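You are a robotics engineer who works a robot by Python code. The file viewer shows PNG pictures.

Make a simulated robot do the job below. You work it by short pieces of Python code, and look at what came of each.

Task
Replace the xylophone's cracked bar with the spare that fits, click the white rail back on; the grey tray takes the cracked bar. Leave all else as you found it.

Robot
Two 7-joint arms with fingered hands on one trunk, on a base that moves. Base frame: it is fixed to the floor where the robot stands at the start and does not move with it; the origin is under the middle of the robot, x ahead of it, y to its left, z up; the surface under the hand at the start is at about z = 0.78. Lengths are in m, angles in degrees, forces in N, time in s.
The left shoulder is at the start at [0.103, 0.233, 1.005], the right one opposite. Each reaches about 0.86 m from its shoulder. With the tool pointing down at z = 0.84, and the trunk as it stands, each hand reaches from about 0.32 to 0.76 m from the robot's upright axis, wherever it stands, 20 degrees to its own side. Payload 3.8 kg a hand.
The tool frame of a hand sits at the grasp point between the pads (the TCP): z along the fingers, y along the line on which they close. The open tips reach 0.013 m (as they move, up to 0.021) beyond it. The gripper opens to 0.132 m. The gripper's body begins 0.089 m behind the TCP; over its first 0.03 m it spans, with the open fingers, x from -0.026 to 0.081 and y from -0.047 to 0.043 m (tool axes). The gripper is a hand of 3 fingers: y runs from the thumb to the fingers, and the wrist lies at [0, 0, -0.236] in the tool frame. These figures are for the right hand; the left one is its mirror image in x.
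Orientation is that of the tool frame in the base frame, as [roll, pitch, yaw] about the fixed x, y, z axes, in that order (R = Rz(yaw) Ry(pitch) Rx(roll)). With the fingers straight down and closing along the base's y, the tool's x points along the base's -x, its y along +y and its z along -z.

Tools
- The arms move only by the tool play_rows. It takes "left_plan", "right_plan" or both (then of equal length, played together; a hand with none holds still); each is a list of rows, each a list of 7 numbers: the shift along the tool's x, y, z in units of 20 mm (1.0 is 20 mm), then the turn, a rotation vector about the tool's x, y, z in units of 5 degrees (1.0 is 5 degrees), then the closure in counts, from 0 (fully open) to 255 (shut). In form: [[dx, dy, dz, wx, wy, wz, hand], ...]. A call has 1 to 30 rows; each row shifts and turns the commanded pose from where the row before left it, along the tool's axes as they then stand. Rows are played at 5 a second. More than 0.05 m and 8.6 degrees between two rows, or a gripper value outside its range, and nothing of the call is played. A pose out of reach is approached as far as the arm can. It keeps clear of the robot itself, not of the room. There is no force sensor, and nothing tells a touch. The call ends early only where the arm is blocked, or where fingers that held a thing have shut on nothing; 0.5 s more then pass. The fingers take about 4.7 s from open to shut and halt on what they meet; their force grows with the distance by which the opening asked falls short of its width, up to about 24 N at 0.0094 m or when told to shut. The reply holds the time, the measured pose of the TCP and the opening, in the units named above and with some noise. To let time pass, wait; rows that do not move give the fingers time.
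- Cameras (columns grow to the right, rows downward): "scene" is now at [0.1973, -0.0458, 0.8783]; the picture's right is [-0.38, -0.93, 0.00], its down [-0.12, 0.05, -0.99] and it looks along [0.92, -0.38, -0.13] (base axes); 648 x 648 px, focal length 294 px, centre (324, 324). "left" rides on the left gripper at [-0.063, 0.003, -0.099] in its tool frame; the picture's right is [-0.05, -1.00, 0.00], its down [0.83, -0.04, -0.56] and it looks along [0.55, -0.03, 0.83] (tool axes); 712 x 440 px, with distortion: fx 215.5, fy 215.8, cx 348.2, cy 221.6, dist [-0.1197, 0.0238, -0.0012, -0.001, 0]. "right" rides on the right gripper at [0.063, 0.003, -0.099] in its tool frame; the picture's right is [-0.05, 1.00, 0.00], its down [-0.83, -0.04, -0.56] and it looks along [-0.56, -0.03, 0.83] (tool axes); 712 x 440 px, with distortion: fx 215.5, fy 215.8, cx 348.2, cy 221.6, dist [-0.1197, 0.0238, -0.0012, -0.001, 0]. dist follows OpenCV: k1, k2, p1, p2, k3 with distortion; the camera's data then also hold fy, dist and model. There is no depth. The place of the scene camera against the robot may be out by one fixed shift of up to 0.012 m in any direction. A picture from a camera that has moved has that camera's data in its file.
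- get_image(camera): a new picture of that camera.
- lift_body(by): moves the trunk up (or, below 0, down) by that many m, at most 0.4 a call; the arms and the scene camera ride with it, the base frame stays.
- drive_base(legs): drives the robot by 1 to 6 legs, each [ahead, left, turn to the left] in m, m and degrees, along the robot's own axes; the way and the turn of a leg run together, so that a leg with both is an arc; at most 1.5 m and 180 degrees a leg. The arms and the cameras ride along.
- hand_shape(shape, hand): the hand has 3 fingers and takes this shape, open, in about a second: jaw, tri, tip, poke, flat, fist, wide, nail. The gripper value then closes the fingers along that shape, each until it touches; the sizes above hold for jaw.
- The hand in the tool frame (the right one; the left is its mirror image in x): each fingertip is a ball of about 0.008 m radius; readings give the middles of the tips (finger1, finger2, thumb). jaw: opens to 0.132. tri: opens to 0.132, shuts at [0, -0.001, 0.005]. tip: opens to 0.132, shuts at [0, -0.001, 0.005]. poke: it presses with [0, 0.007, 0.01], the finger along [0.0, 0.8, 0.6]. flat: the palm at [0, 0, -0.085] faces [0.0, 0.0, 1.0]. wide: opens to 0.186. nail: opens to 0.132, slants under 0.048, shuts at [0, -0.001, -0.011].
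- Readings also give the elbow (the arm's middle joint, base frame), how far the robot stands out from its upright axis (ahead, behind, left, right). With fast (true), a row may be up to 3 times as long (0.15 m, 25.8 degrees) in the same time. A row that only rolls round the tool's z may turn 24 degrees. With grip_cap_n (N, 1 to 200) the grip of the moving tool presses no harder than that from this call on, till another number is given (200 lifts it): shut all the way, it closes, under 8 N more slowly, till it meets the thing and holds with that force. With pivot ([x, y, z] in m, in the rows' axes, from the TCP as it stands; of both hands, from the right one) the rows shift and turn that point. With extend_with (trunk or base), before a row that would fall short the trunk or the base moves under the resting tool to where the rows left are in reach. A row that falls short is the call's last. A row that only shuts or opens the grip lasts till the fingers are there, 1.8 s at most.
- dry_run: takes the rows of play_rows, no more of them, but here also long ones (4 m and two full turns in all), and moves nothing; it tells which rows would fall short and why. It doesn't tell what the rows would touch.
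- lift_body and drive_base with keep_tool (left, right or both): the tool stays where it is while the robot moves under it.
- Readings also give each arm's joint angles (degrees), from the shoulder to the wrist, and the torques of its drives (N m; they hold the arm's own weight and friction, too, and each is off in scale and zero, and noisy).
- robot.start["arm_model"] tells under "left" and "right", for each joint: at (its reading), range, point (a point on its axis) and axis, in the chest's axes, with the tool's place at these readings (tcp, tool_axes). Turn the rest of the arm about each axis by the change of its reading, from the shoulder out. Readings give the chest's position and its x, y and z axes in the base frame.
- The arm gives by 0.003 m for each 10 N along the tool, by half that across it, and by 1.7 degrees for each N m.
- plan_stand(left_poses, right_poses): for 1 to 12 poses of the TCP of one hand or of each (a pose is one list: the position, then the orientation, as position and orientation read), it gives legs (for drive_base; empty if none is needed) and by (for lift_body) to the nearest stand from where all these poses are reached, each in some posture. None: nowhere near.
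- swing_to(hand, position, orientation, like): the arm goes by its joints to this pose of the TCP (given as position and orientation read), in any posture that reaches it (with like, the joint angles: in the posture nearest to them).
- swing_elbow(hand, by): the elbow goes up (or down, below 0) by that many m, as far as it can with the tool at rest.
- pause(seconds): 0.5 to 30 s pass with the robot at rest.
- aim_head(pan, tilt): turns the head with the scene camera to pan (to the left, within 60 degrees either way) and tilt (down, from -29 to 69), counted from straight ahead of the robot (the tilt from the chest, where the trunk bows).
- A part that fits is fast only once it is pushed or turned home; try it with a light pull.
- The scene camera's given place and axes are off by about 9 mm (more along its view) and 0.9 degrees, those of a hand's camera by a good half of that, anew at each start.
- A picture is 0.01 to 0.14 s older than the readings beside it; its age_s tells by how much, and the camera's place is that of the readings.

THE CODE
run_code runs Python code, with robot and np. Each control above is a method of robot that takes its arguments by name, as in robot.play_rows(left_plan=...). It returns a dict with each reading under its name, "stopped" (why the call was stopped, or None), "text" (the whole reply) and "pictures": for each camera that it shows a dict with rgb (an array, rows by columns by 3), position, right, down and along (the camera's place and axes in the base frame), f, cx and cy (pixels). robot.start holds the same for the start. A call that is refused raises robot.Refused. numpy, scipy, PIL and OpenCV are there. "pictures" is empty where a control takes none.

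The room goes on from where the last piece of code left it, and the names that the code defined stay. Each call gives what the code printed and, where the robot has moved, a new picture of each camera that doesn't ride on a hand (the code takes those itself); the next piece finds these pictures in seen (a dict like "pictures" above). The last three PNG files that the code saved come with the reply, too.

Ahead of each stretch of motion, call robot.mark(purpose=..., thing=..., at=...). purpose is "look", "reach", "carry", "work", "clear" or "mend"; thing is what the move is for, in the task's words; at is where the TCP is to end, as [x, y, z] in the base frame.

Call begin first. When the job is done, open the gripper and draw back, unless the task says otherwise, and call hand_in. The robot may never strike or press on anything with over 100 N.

Request:
begin()

```text
The code runs in /workdir/runs/start0.
time: 0.0
left_position: [0.5294, 0.0147, 0.9103]
left_orientation: [179.9, 0.0, -179.8]
left_grip_width: 0.1323
left_shape: jaw
left_fingertips: [[-0.0118, 0.0743, 0.005], [0.0121, 0.0737, 0.0046], [0.0003, -0.0756, 0.0038]]
left_joint angles: [131.5, 42.9, -69.4, 84.1, -78.1, 101.6, -17.6]
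left_joint torques: [16.83, 3.08, 4.35, -1.87, -0.07, 0.01, 0.07]
left_elbow: [0.4116, 0.2789, 1.0814]
right_position: [0.3653, -0.3572, 1.0137]
right_orientation: [-180.0, 0.0, 180.0]
right_grip_width: 0.1319
right_shape: jaw
right_fingertips: [[0.0119, 0.074, 0.0048], [-0.0122, 0.0737, 0.0051], [0.0001, -0.0751, 0.0038]]
right_joint angles: [46.3, 117.0, 22.3, 110.5, 127.1, -110.6, -47.6]
right_joint torques: [5.33, 8.85, 4.9, -3.81, 0.14, -0.03, -0.34]
right_elbow: [0.1515, -0.525, 1.1299]
trunk travel left (down, up): [-0.294, 0.187]
robot x, y, heading: [0.0003, -0.0038, 0.1]
stands out: [0.617, 0.291, 0.347, 0.599]
chest position: [0.0565, 0.0004, 0.9969]
chest axes: [[0.8401, 0.0, -0.5424], [0.0, 1.0, 0.0], [0.5424, 0.0, 0.8401]]
head pan, tilt: [-22.3, 7.5]
at 0 s; pictures: scene
```

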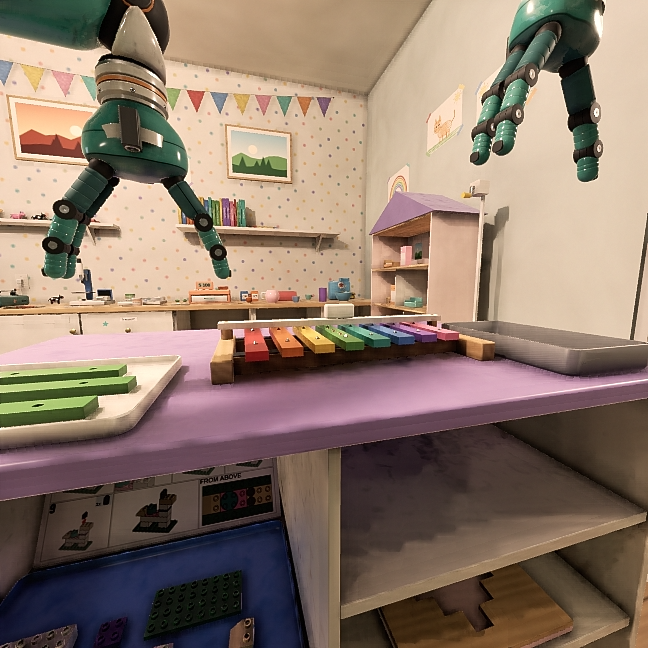

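```python
from PIL import Image
import json
print(robot.start.keys())
print(robot.start['text'])
print(json.dumps(robot.start['arm_model'],default=str))
def save(p,name,scale=2):
    im=Image.fromarray(np.asarray(p['rgb']).astype(np.uint8))
    im=im.resize((int(im.width*scale),int(im.height*scale)),Image.LANCZOS); im.save(name)
P0={}
for c in ['scene','left','right']:
    r=robot.get_image(camera=c)
    p=r['pictures'][c]; P0[c]=p
    print(c,{k:v for k,v in p.items() if k!='rgb'})
    save(p,c+'.png')
```

```text
dict_keys(['stopped', 'text', 'time', 'left_position', 'left_orientation', 'left_grip_width', 'left_shape', 'left_fingertips', 'left_joint angles', 'left_joint torques', 'left_elbow', 'right_position', 'right_orientation', 'right_grip_width', 'right_shape', 'right_fingertips', 'right_joint angles', 'right_joint torques', 'right_elbow', 'trunk travel left (down, up)', 'robot x, y, heading', 'stands out', 'chest position', 'chest axes', 'head pan, tilt', 'pictures', 'arm_model'])
time: 0.0
left_position: [0.5294, 0.0147, 0.9103]
left_orientation: [179.9, 0.0, -179.8]
left_grip_width: 0.1323
left_shape: jaw
left_fingertips: [[-0.0118, 0.0743, 0.005], [0.0121, 0.0737, 0.0046], [0.0003, -0.0756, 0.0038]]
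left_joint angles: [131.5, 42.9, -69.4, 84.1, -78.1, 101.6, -17.6]
left_joint torques: [16.83, 3.08, 4.35, -1.87, -0.07, 0.01, 0.07]
left_elbow: [0.4116, 0.2789, 1.0814]
right_position: [0.3653, -0.3572, 1.0137]
right_orientation: [-180.0, 0.0, 180.0]
right_grip_width: 0.1319
right_shape: jaw
right_fingertips: [[0.0119, 0.074, 0.0048], [-0.0122, 0.0737, 0.0051], [0.0001, -0.0751, 0.0038]]
right_joint angles: [46.3, 117.0, 22.3, 110.5, 127.1, -110.6, -47.6]
right_joint torques: [5.33, 8.85, 4.9, -3.81, 0.14, -0.03, -0.34]
right_elbow: [0.1515, -0.525, 1.1299]
trunk travel left (down, up): [-0.294, 0.187]
robot x, y, heading: [0.0003, -0.0038, 0.1]
stands out: [0.617, 0.291, 0.347, 0.599]
chest position: [0.0565, 0.0004, 0.9969]
chest axes: [[0.8401, 0.0, -0.5424], [0.0, 1.0, 0.0], [0.5424, 0.0, 0.8401]]
head pan, tilt: [-22.3, 7.5]
{"left": {"at": [131.51, 42.93, -69.4, 84.14, -78.12, 101.61, -17.56], "range": [[-66.0, 170.0], [-23.0, 147.0], [-147.0, 147.0], [2.0, 144.0], [-164.0, 164.0], [-115.0, 115.0], [-172.0, 172.0]], "point": [[0.02, 0.1739, 0.0], [0.0353, 0.2329, 0.0324], [0.1005, 0.256, 0.1], [0.2549, 0.2813, 0.2653], [0.2878, 0.2023, 0.3165], [0.3161, 0.0134, 0.3833], [0.3459, 0.0134, 0.3371]], "axis": [[0.0, -0.9553, -0.2955], [-0.6627, -0.2213, 0.7154], [-0.6746, -0.2385, -0.6987], [0.7348, -0.1255, -0.6666], [-0.1398, 0.9336, -0.3298], [0.8008, 0.3025, 0.517], [-0.5424, 0.0001, 0.8401]], "slides": [false, false, false, false, false, false, false], "tcp": [0.4443, 0.0133, 0.1847], "tool_axes": [[-0.8401, -0.0009, -0.5424], [-0.0007, 1.0, -0.0006], [0.5424, -0.0001, -0.8401]]}, "right": {"at": [46.29, 117.05, 22.28, 110.46, 127.13, -110.57, -47.58], "range": [[-66.0, 170.0], [-23.0, 147.0], [-147.0, 147.0], [2.0, 144.0], [-164.0, 164.0], [-115.0, 115.0], [-172.0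, 172.0]], "point": [[0.02, -0.1739, 0.0], [0.0347, -0.2411, 0.006], [0.0228, -0.3287, 0.0451], [0.0058, -0.5233, 0.162], [0.0432, -0.4848, 0.246], [0.1221, -0.357, 0.3817], [0.1519, -0.357, 0.3355]], "axis": [[0.0, -0.9553, 0.2955], [-0.691, -0.2136, -0.6906], [-0.1238, -0.9063, 0.4042], [-0.921, 0.2566, 0.2933], [0.3894, 0.6315, 0.6705], [0.5665, -0.7382, 0.3663], [0.5431, 0.0001, -0.8397]], "slides": [false, false, false, false, false, false, false], "tcp": [0.2504, -0.357, 0.1832], "tool_axes": [[-0.8397, -0.0001, -0.5431], [-0.0001, 1.0, 0.0001], [0.5431, 0.0001, -0.8397]]}}
scene {'position': array([ 0.1973, -0.0458,  0.8783]), 'right': array([-0.3797, -0.9251,  0.    ]), 'down': array([-0.121 ,  0.0497, -0.9914]), 'along': array([ 0.9172, -0.3764, -0.1308]), 'f': 294.5, 'cx': 324.0, 'cy': 324.0, 'age_s': 0.052}
left {'position': array([0.5909, 0.0155, 1.0098]), 'right': array([ 5.420e-02, -9.985e-01, -1.000e-04]), 'down': array([-0.8298, -0.0451,  0.5561]), 'along': array([-0.5554, -0.03  , -0.8311]), 'f': 215.5, 'cx': 348.2, 'cy': 221.6, 'fy': 215.8, 'dist': array([-0.1197,  0.0238, -0.0012, -0.001 ,  0.    ]), 'model': 'radial', 'age_s': 0.054}
right {'position': array([ 0.3014, -0.3529,  1.113 ]), 'right': array([0.0519, 0.9987, 0.0011]), 'down': array([ 0.831 , -0.0438,  0.5545]), 'along': array([ 0.5537, -0.0278, -0.8322]), 'f': 215.5, 'cx': 348.2, 'cy': 221.6, 'fy': 215.8, 'dist': array([-0.1197,  0.0238, -0.0012, -0.001 ,  0.    ]), 'model': 'radial', 'age_s': 0.048}
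at 0 s; pictures: scene.png, left.png, right.png
```

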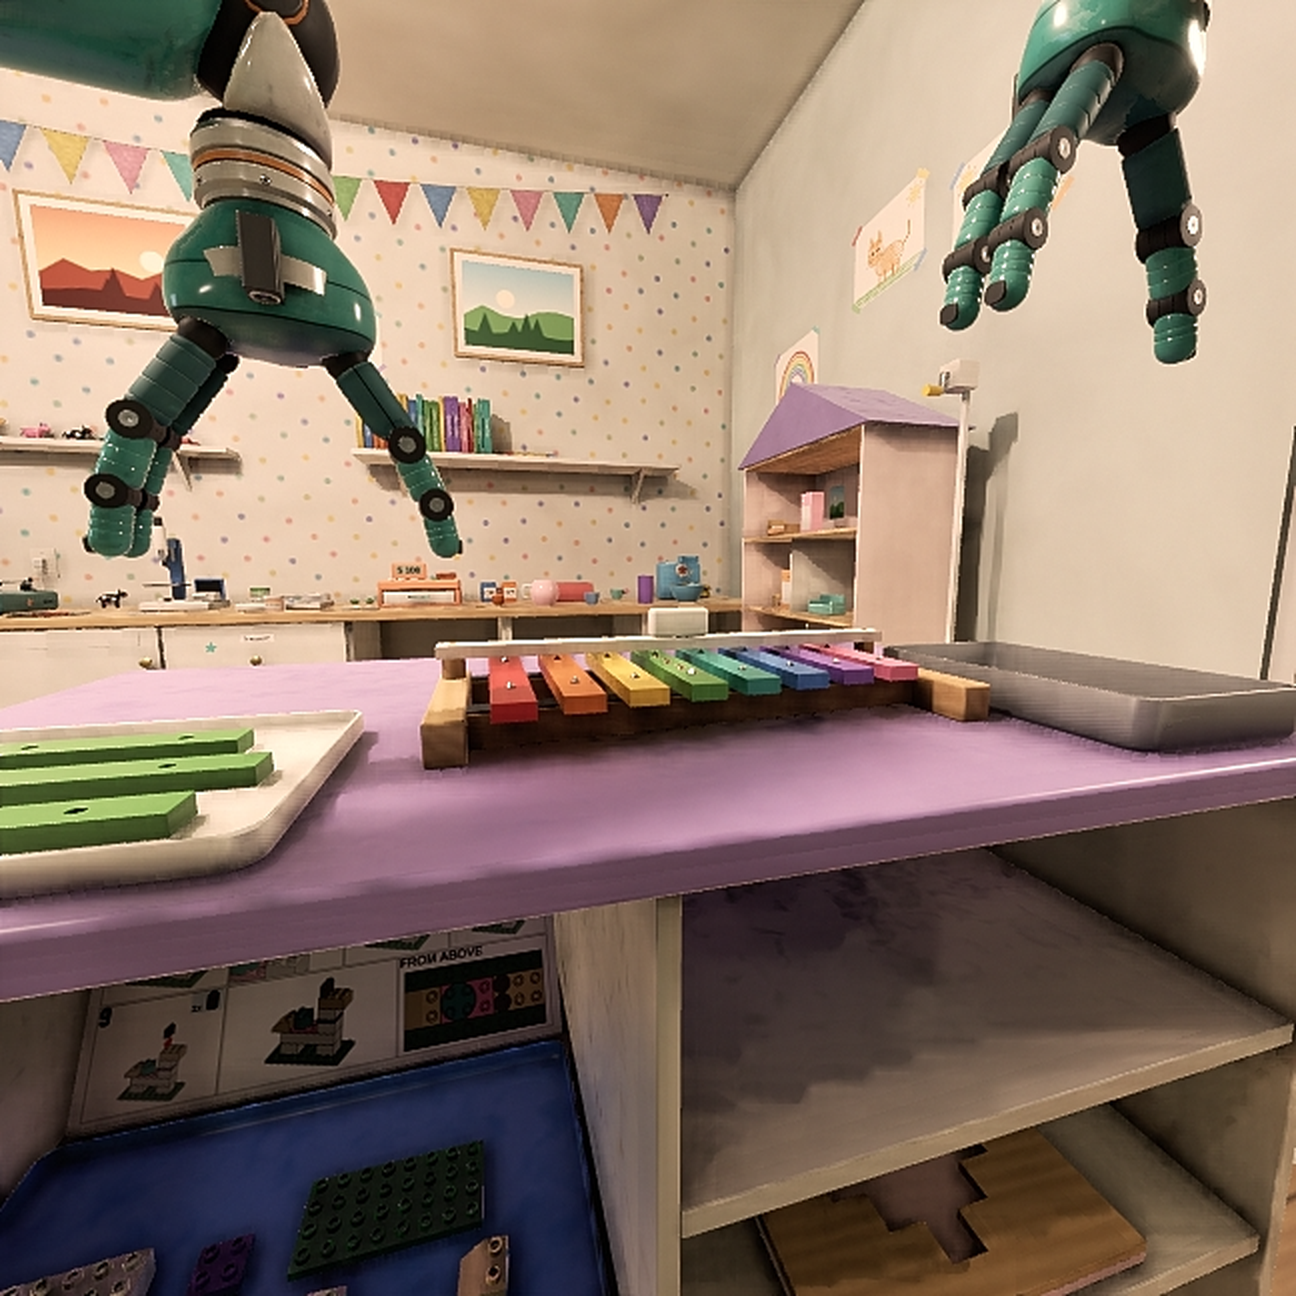

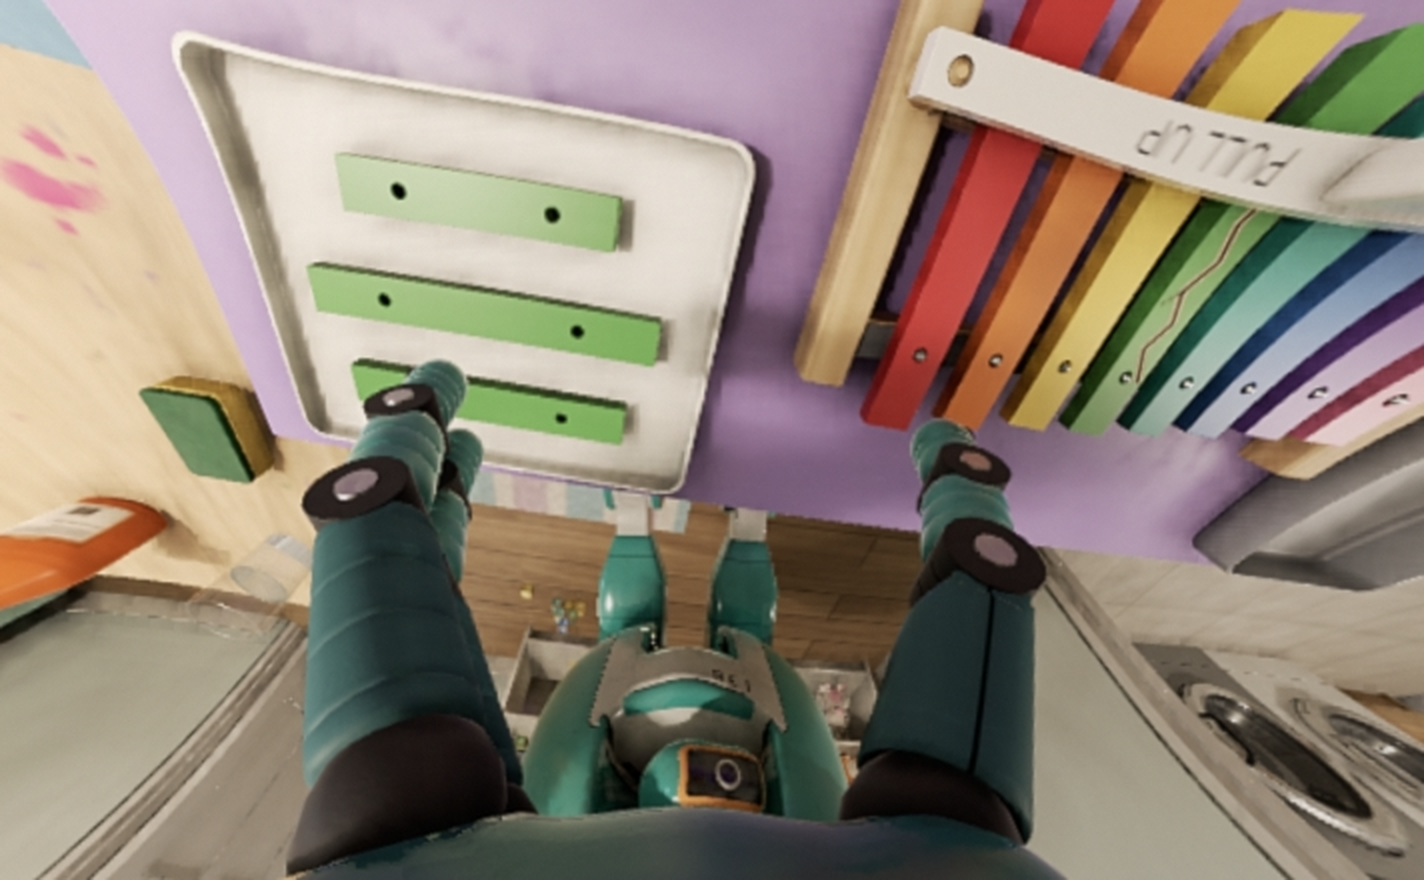

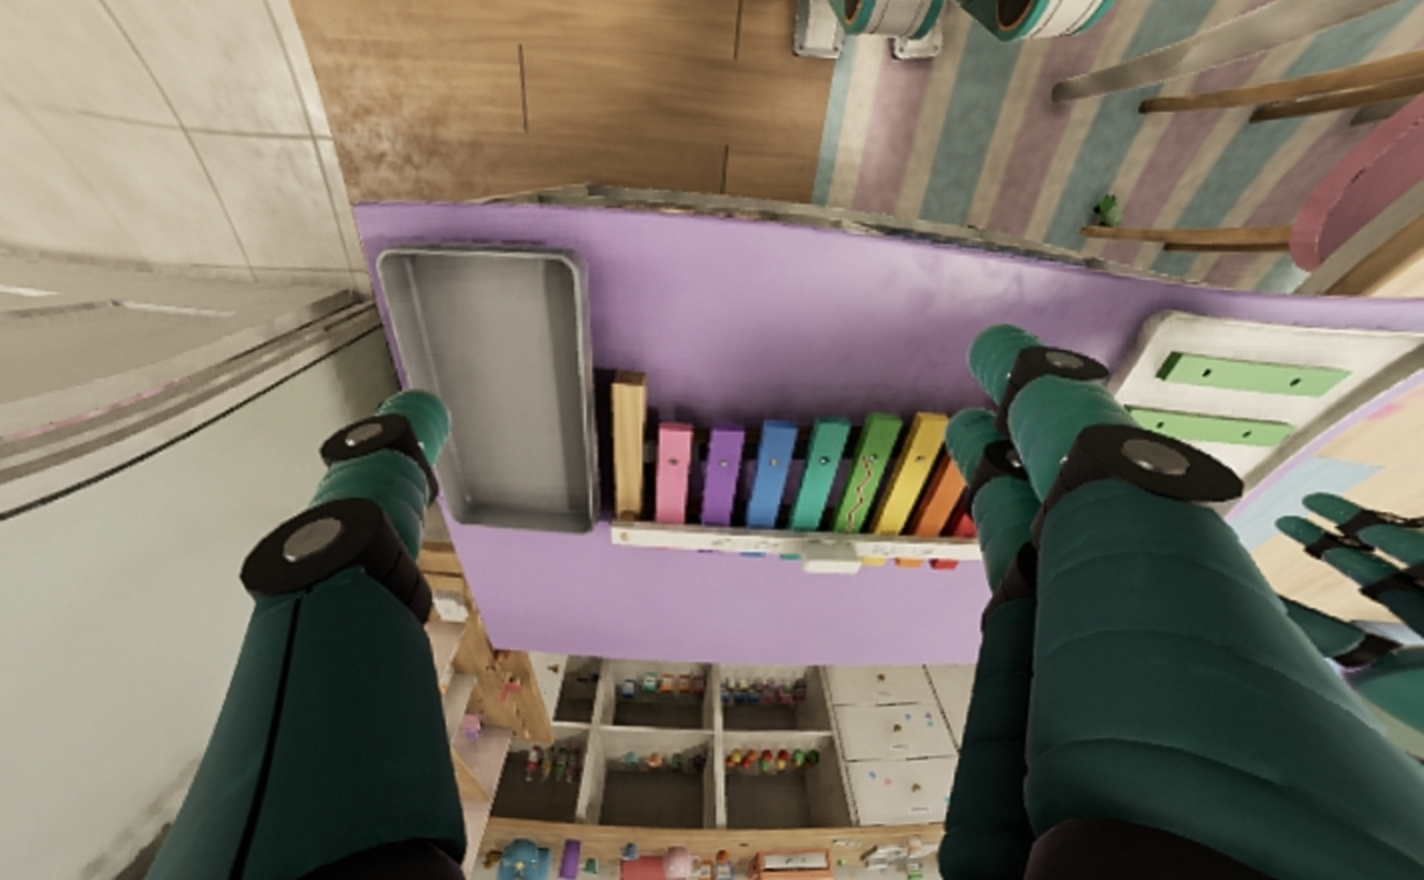

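```python
import cv2
from scipy.spatial.transform import Rotation as Rot
from PIL import ImageDraw
def Kof(p):
    return np.array([[p['f'],0,p['cx']],[0,p.get('fy',p['f']),p['cy']],[0,0,1.]]), np.array(p.get('dist',np.zeros(5)),float)
def Rof(p): return np.array([p['right'],p['down'],p['along']],float)
def ray(p,uv):
    K,d=Kof(p)
    n=cv2.undistortPointsIter(np.array(uv,float).reshape(-1,1,2),K,d,None,None,(3,100,1e-9)).reshape(-1,2)
    v=np.c_[n,np.ones(len(n))]@Rof(p)
    v/=np.linalg.norm(v,axis=1,keepdims=True)
    return v if np.ndim(uv)>1 else v[0]
def onz(p,uv,z):
    v=ray(p,uv); o=np.array(p['position'])
    t=(z-o[2])/v[...,2]
    return o+v*np.asarray(t)[...,None]
def proj(p,X):
    X=np.array(X,float); sh=X.shape[:-1]
    c=(X.reshape(-1,3)-p['position'])@Rof(p).T
    K,d=Kof(p)
    x=c[:,0]/c[:,2]; y=c[:,1]/c[:,2]; r2=x*x+y*y
    k=1+d[0]*r2+d[1]*r2**2+d[4]*r2**3
    xd=x*k+2*d[2]*x*y+d[3]*(r2+2*x*x); yd=y*k+d[2]*(r2+2*y*y)+2*d[3]*x*y
    uv=np.c_[K[0,0]*xd+K[0,2],K[1,1]*yd+K[1,2]]
    uv[c[:,2]<=0.001]=-1e4
    return uv.reshape(*sh,2)
def tri(obs):
    A=np.zeros((3,3));b=np.zeros(3)
    for p,uv in obs:
        v=ray(p,uv);M=np.eye(3)-np.outer(v,v);A+=M;b+=M@p['position']
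    X=np.linalg.solve(A,b)
    return X,[np.round(proj(p,X)-uv,1) for p,uv in obs]
def ortho(p,z,x0,x1,y0,y1,res=0.0005,name=None,grid=0.05):
    # picture: up = +x, left=+y
    xs=np.arange(x1,x0,-res); ys=np.arange(y1,y0,-res)
    X=np.stack(list(np.meshgrid(xs,ys,indexing='ij'))+[np.full((len(xs),len(ys)),z)],-1)
    uv=proj(p,X).astype(np.float32)
    im=cv2.remap(np.asarray(p['rgb']).astype(np.uint8),uv[...,0],uv[...,1],cv2.INTER_CUBIC)
    if name:
        I=Image.fromarray(im);D=ImageDraw.Draw(I,'RGBA')
        for x in np.arange(np.ceil(x0/grid)*grid,x1,grid):
            r=(x1-x)/res;D.line([(0,r),(I.width,r)],fill=(0,255,255,70));D.text((2,r),'%.3f'%x,fill=(0,0,0,255))
        for y in np.arange(np.ceil(y0/grid)*grid,y1,grid):
            c=(y1-y)/res;D.line([(c,0),(c,I.height)],fill=(0,255,255,70));D.text((c+2,2),'%.3f'%y,fill=(0,0,0,255))
        I.save(name)
    return im
def crop(p,u0,v0,u1,v1,s,name,step=10):
    I=Image.fromarray(np.asarray(p['rgb']).astype(np.uint8)).crop((u0,v0,u1,v1)).resize(((u1-u0)*s,(v1-v0)*s),Image.BICUBIC)
    D=ImageDraw.Draw(I,'RGBA')
    for u in range(int(np.ceil(u0/step)*step),u1,step):
        c=(u-u0+.5)*s;D.line([(c,0),(c,8)],fill=(0,255,255,255));D.text((c+2,8),str(u),fill=(0,0,255,255))
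    for v in range(int(np.ceil(v0/step)*step),v1,step):
        c=(v-v0+.5)*s;D.line([(0,c),(8,c)],fill=(0,255,255,255));D.text((10,c-4),str(v),fill=(0,0,255,255))
    I.save(name)
crop(P0['scene'],200,290,360,395,9,'a.png')
crop(P0['scene'],340,290,500,395,9,'b.png')
crop(P0['right'],295,175,505,300,7,'c.png')
```

```text
at 0 s; pictures: a.png, b.png, c.png
```

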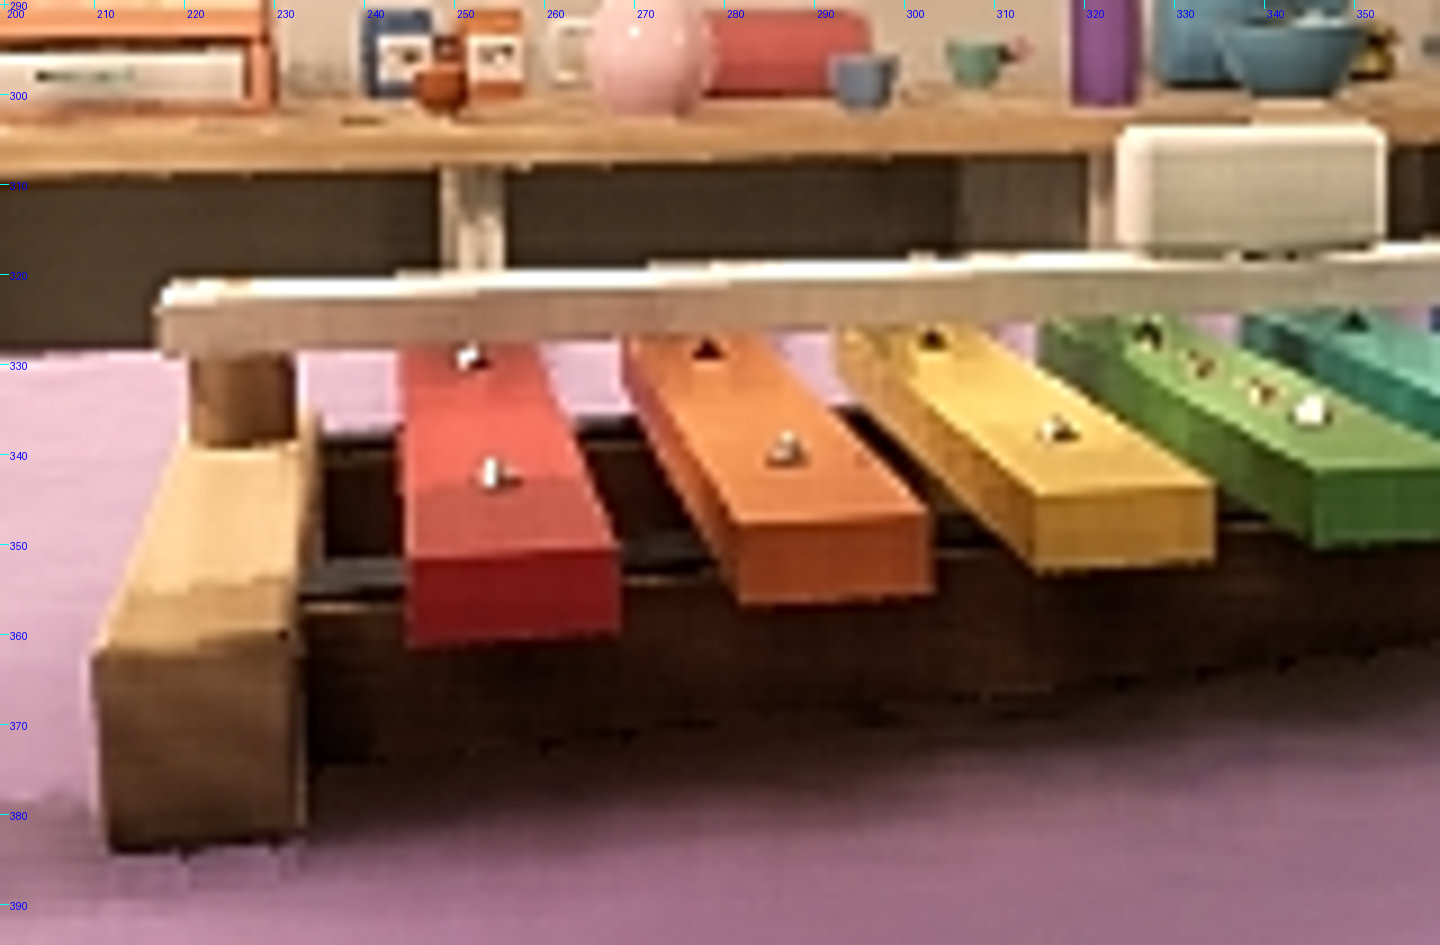

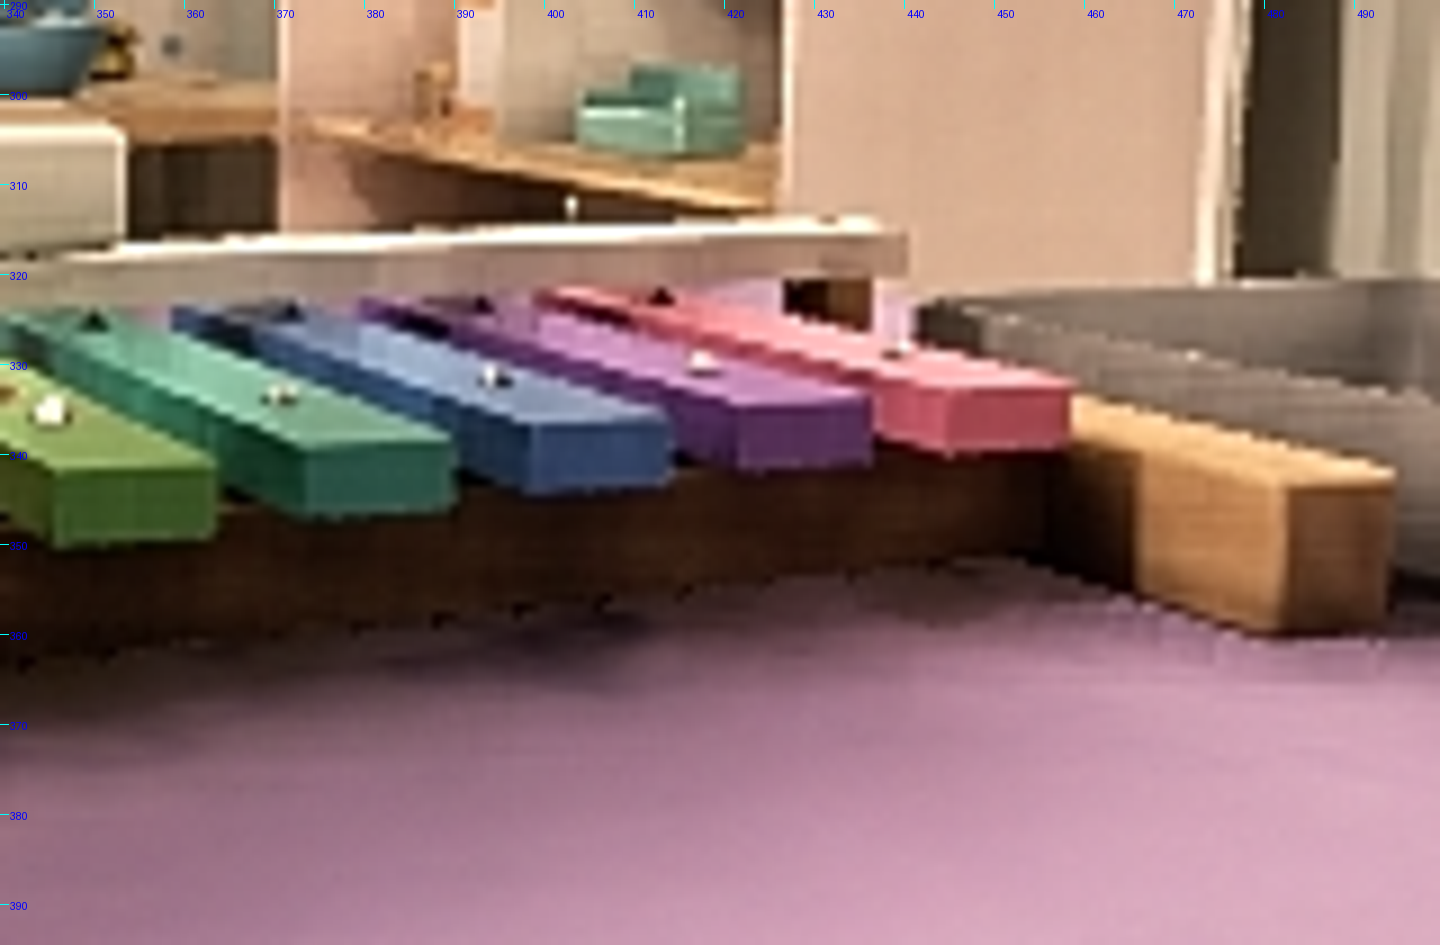

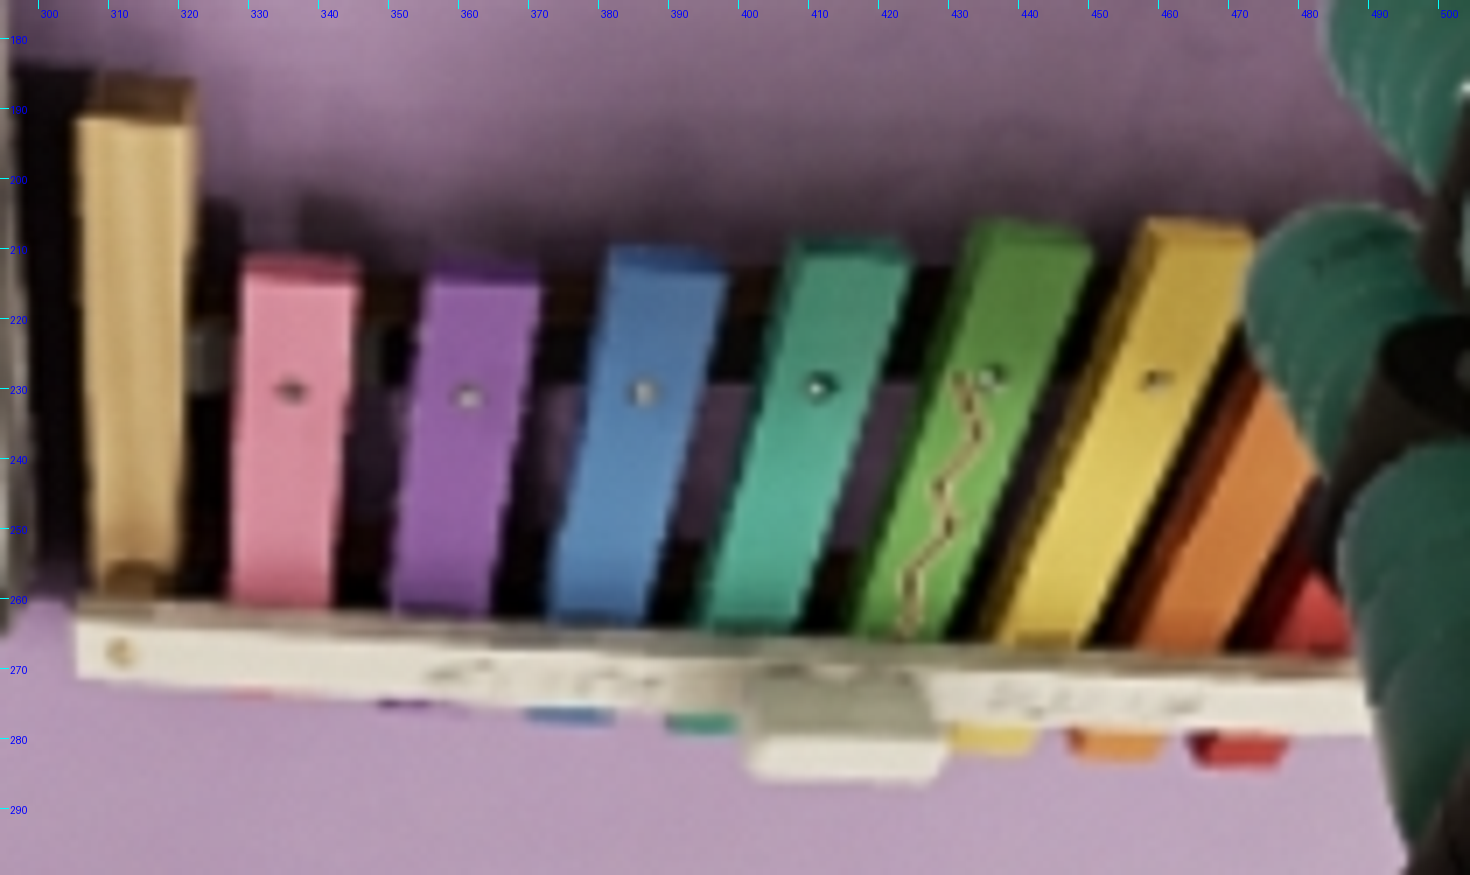

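```python
crop(P0['left'],390,0,712,250,5,'a.png')
crop(P0['left'],140,60,350,240,7,'b.png')
crop(P0['scene'],0,340,200,460,7,'c.png')
```

```text
at 0 s; pictures: a.png, b.png, c.png
```

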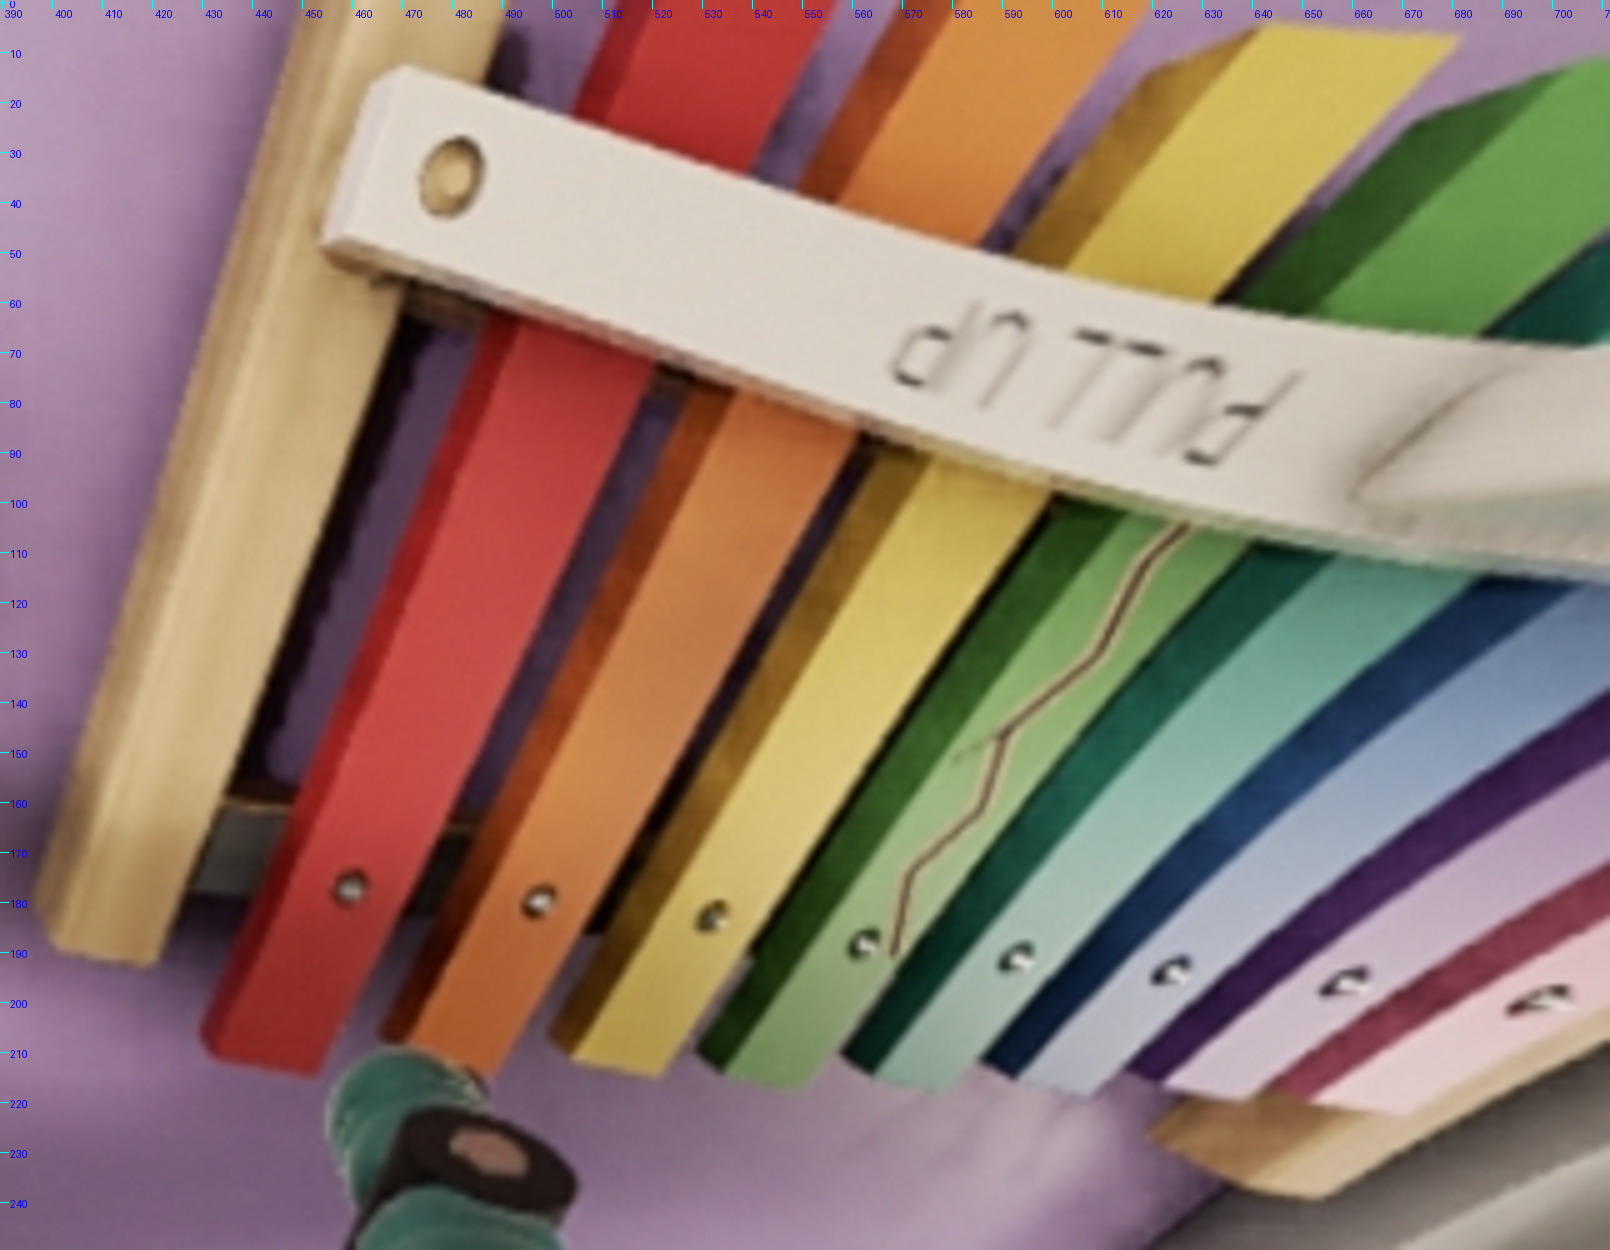

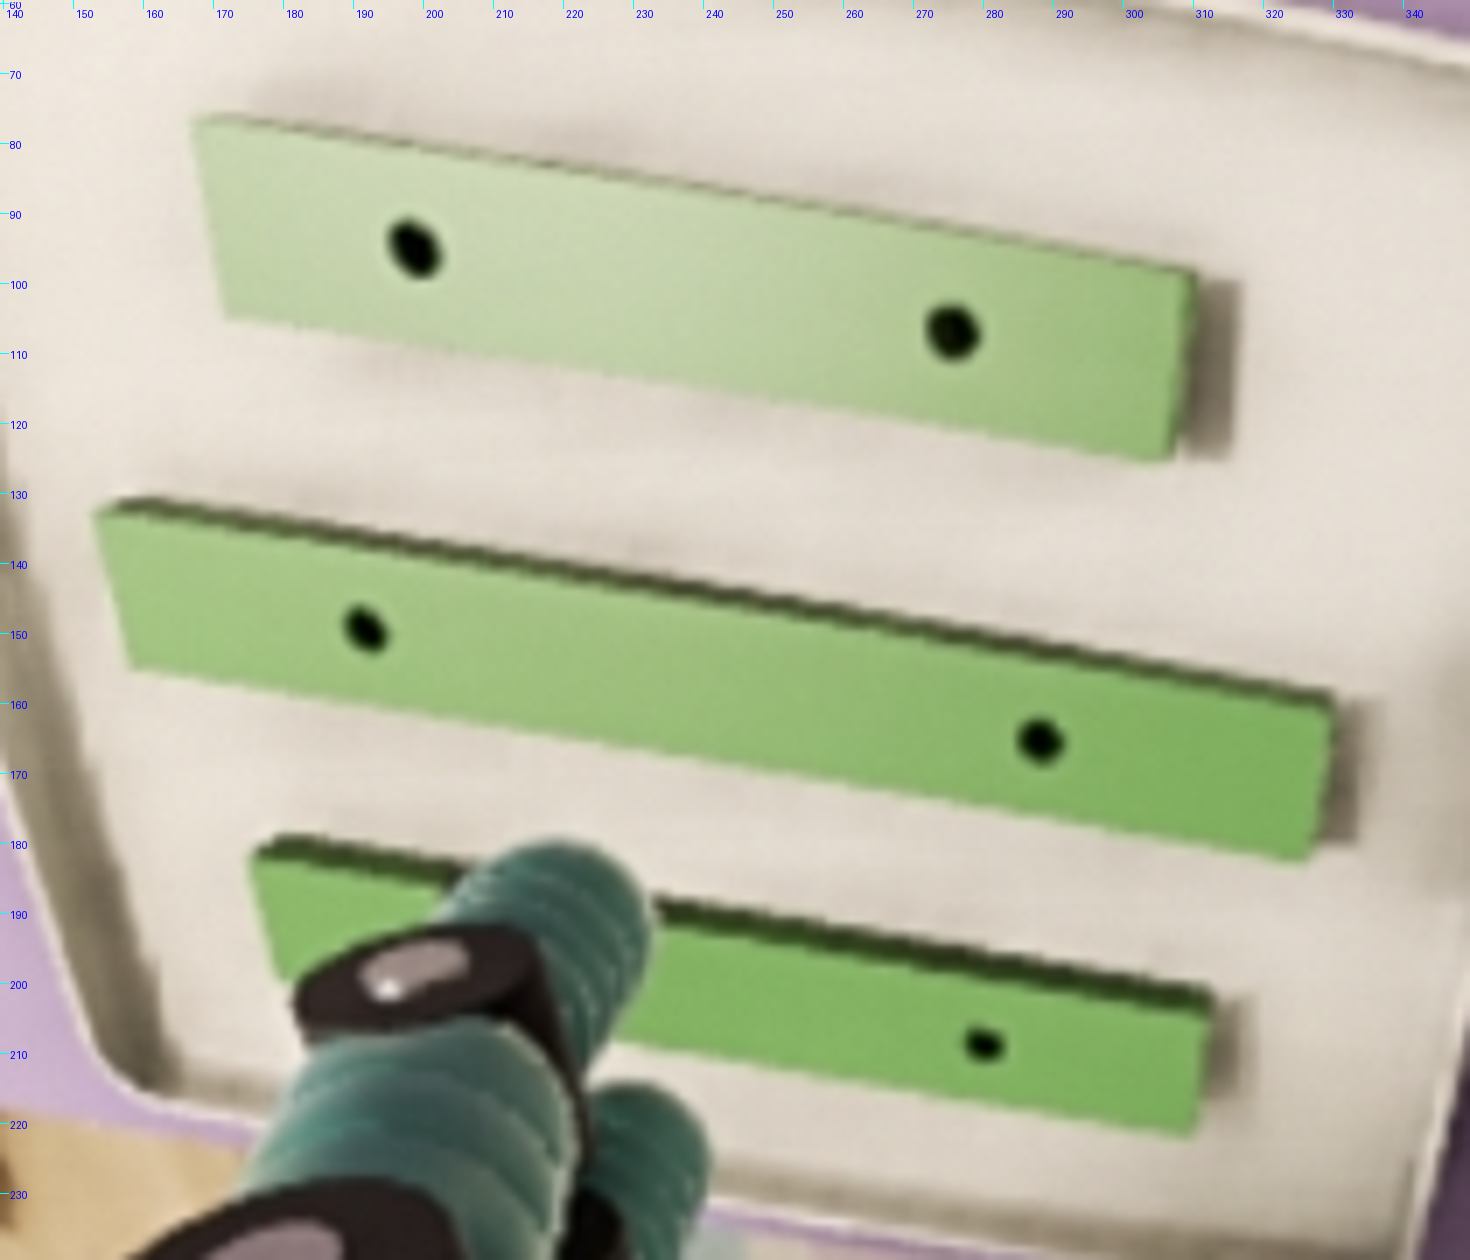

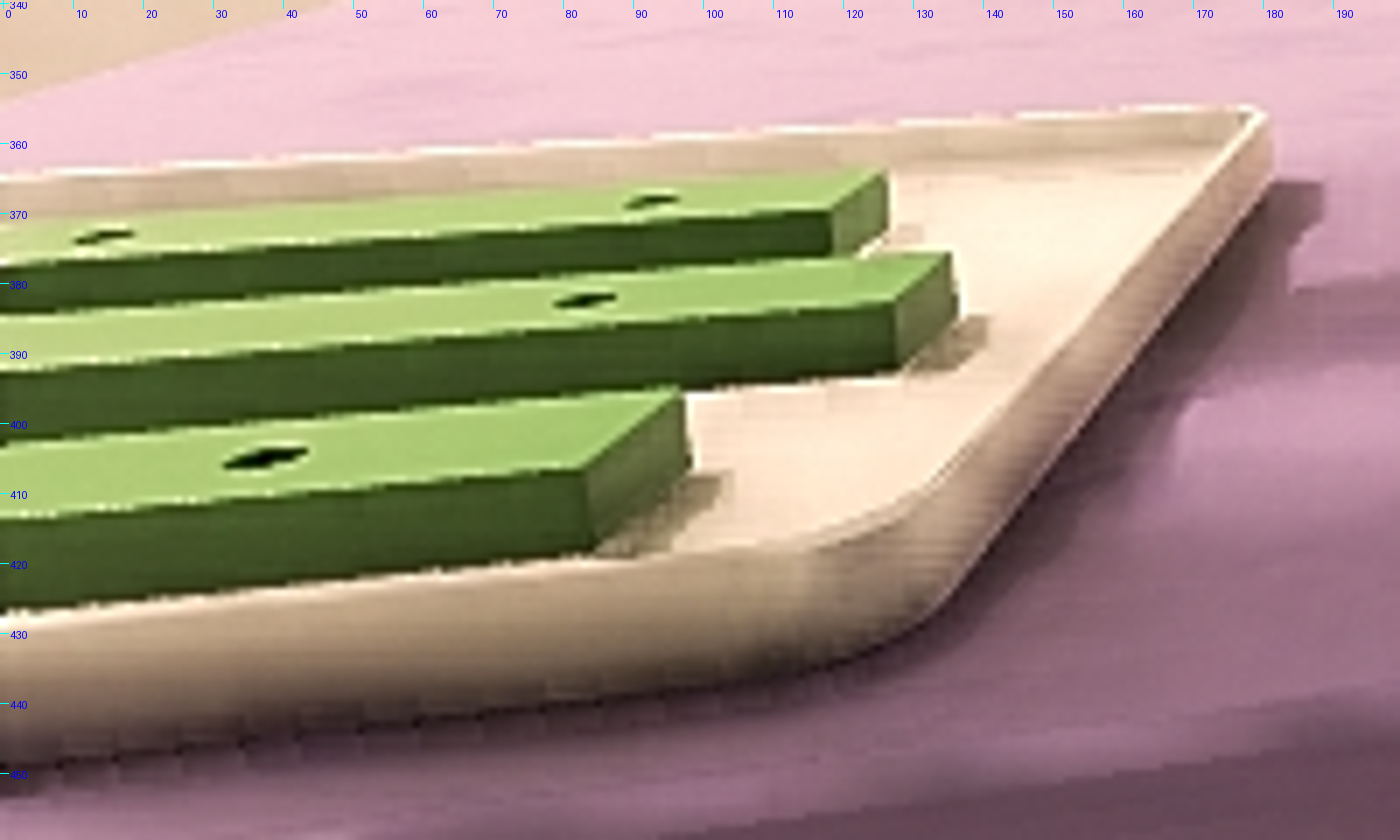

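```python
S,L,Rr=P0['scene'],P0['left'],P0['right']
PICS={'S0':('scene',S),'L0':('left',L),'R0':('right',Rr)}
OBS={
'red_n':{'S0':(254.3,342.8),'L0':(459.8,177)},
'ora_n':{'S0':(286.8,340.2),'L0':(497.3,179.6)},
'yel_n':{'S0':(317,337.8),'L0':(532,182.7),'R0':(459.7,228.7)},
'gre_n':{'S0':(345.3,335.6),'L0':(562.3,188.3),'R0':(436,228.3)},
'tea_n':{'S0':(370.8,333.6),'L0':(592.7,191.3),'R0':(411.5,229.5)},
'blu_n':{'S0':(394.7,331.7),'L0':(623.6,194),'R0':(386.5,230.2)},
'pur_n':{'S0':(417.5,330.2),'L0':(658,196.2),'R0':(361.5,231)},
'pin_n':{'S0':(439,328.7),'L0':(696.5,200),'R0':(336,230.3)},
'red_nl':{'S0':(244.6,351.2),'L0':(431.7,211.3)},
'red_nr':{'S0':(268,350),'L0':(453.3,214.7)},
'yel_nl':{'S0':(314.3,344.3),'L0':(504,211.5)},
'yel_nr':{'S0':(334.4,343.3),'L0':(521.6,214.6)},
'gre_nl':{'S0':(345.2,341.5),'L0':(534.3,214.5),'R0':(450.8,210.3)},
'gre_nr':{'S0':(363.6,341),'L0':(550.5,217.4),'R0':(435,208.6)},
'pin_nl':{'S0':(444.4,332.3),'L0':(650.5,220.2),'R0':(345.9,214.3)},
'pin_nr':{'S0':(458.6,332),'L0':(670.5,222.5),'R0':(329.3,213.4)},
'sA_r':{'S0':(92.5,368.2),'L0':(275.6,106.8)},
'sA_l':{'S0':(14.3,373.2),'L0':(198.7,95)},
'sB_r':{'S0':(83,382.3),'L0':(288.2,165.3)},
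'sC_r':{'S0':(37.3,404.8),'L0':(280,208.6)},
'sC_nr':{'S0':(83,406.3),'L0':(310.2,221.9)},
'sB_nr':{'S0':(127.3,382.5),'L0':(326.7,182.6)},
'sA_nr':{'S0':(118.2,369.4),'L0':(306.3,125.6)},
'postL':{'S0':(226,321),'L0':(480,35)},
'postR':{'S0':(431.5,314),'R0':(311.8,267.8)},
}
for k,o in OBS.items():
    X,e=tri([(PICS[n][1],np.array(uv)) for n,uv in o.items()])
    print(k,np.round(X,4),[list(x) for x in e])
crop(Rr,550,150,700,240,9,'c.png')
ortho(L,0.792,0.35,0.62,-0.06,0.24,0.0003,'a.png')
ortho(Rr,0.815,0.28,0.75,-0.58,0.05,0.0005,'b.png');
```

```text
red_n [ 0.5202 -0.0967  0.8162] [[np.float64(1.0), np.float64(-0.7)], [np.float64(-1.3), np.float64(-0.4)]]
ora_n [ 0.5219 -0.1351  0.8174] [[np.float64(1.9), np.float64(-1.7)], [np.float64(-2.9), np.float64(-1.1)]]
yel_n [ 0.5223 -0.172   0.8194] [[np.float64(1.4), np.float64(-3.1)], [np.float64(-5.3), np.float64(-0.9)], [np.float64(-1.0), np.float64(0.2)]]
gre_n [ 0.5207 -0.2119  0.819 ] [[np.float64(3.5), np.float64(-2.5)], [np.float64(-5.5), np.float64(-2.2)], [np.float64(0.6), np.float64(0.9)]]
tea_n [ 0.5219 -0.2523  0.8188] [[np.float64(5.3), np.float64(-2.3)], [np.float64(-5.6), np.float64(-3.6)], [np.float64(1.9), np.float64(1.2)]]
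blu_n [ 0.5224 -0.2932  0.8185] [[np.float64(7.1), np.float64(-2.0)], [np.float64(-5.8), np.float64(-4.6)], [np.float64(3.2), np.float64(1.8)]]
pur_n [ 0.5226 -0.3345  0.8182] [[np.float64(8.4), np.float64(-2.0)], [np.float64(-6.0), np.float64(-5.4)], [np.float64(4.0), np.float64(2.0)]]
pin_n [ 0.5203 -0.3757  0.8181] [[np.float64(10.5), np.float64(-1.8)], [np.float64(-6.0), np.float64(-6.2)], [np.float64(5.3), np.float64(2.7)]]
red_nl [ 0.4794 -0.08    0.8161] [[np.float64(-0.1), np.float64(0.0)], [np.float64(0.1), np.float64(0.0)]]
red_nr [ 0.4775 -0.1033  0.8167] [[np.float64(1.4), np.float64(-1.0)], [np.float64(-1.5), np.float64(-0.5)]]
yel_nl [ 0.4877 -0.157   0.8185] [[np.float64(2.8), np.float64(-2.9)], [np.float64(-3.8), np.float64(-1.9)]]
yel_nr [ 0.4859 -0.18    0.8188] [[np.float64(2.9), np.float64(-3.5)], [np.float64(-4.2), np.float64(-2.4)]]
gre_nl [ 0.4863 -0.1943  0.8193] [[np.float64(3.6), np.float64(-3.0)], [np.float64(-5.9), np.float64(-1.7)], [np.float64(-0.1), np.float64(1.3)]]
gre_nr [ 0.4841 -0.219   0.818 ] [[np.float64(5.4), np.float64(-2.5)], [np.float64(-6.2), np.float64(-2.5)], [np.float64(1.0), np.float64(2.1)]]
pin_nl [ 0.4915 -0.3578  0.8178] [[np.float64(11.4), np.float64(-1.7)], [np.float64(-6.2), np.float64(-5.3)], [np.float64(5.2), np.float64(3.9)]]
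pin_nr [ 0.4897 -0.3838  0.8172] [[np.float64(12.6), np.float64(-1.9)], [np.float64(-7.0), np.float64(-5.7)], [np.float64(5.8), np.float64(4.4)]]
sA_r [0.5713 0.0737 0.7929] [[np.float64(-9.0), np.float64(-1.0)], [np.float64(8.2), np.float64(-1.9)]]
sA_l [0.5825 0.1425 0.7946] [[np.float64(-12.0), np.float64(-3.3)], [np.float64(10.1), np.float64(-3.3)]]
sB_r [0.5161 0.0657 0.7939] [[np.float64(-11.4), np.float64(-1.2)], [np.float64(7.6), np.float64(-2.2)]]
sC_r [0.466  0.0785 0.7953] [[np.float64(-16.9), np.float64(-2.6)], [np.float64(7.7), np.float64(-3.1)]]
sC_nr [0.4477 0.0453 0.7947] [[np.float64(-15.0), np.float64(-0.8)], [np.float64(6.7), np.float64(-2.1)]]
sB_nr [0.4972 0.0269 0.7933] [[np.float64(-9.4), np.float64(0.2)], [np.float64(6.3), np.float64(-1.1)]]
sA_nr [0.5549 0.0466 0.7922] [[np.float64(-8.2), np.float64(-0.3)], [np.float64(7.2), np.float64(-1.3)]]
postL [ 0.6303 -0.0745  0.8283] [[np.float64(0.0), np.float64(-0.0)], [np.float64(-0.1), np.float64(0.0)]]
postR [ 0.6077 -0.4328  0.8222] [[np.float64(5.0), np.float64(2.6)], [np.float64(3.3), np.float64(3.8)]]
at 0 s; pictures: c.png, a.png, b.png
```

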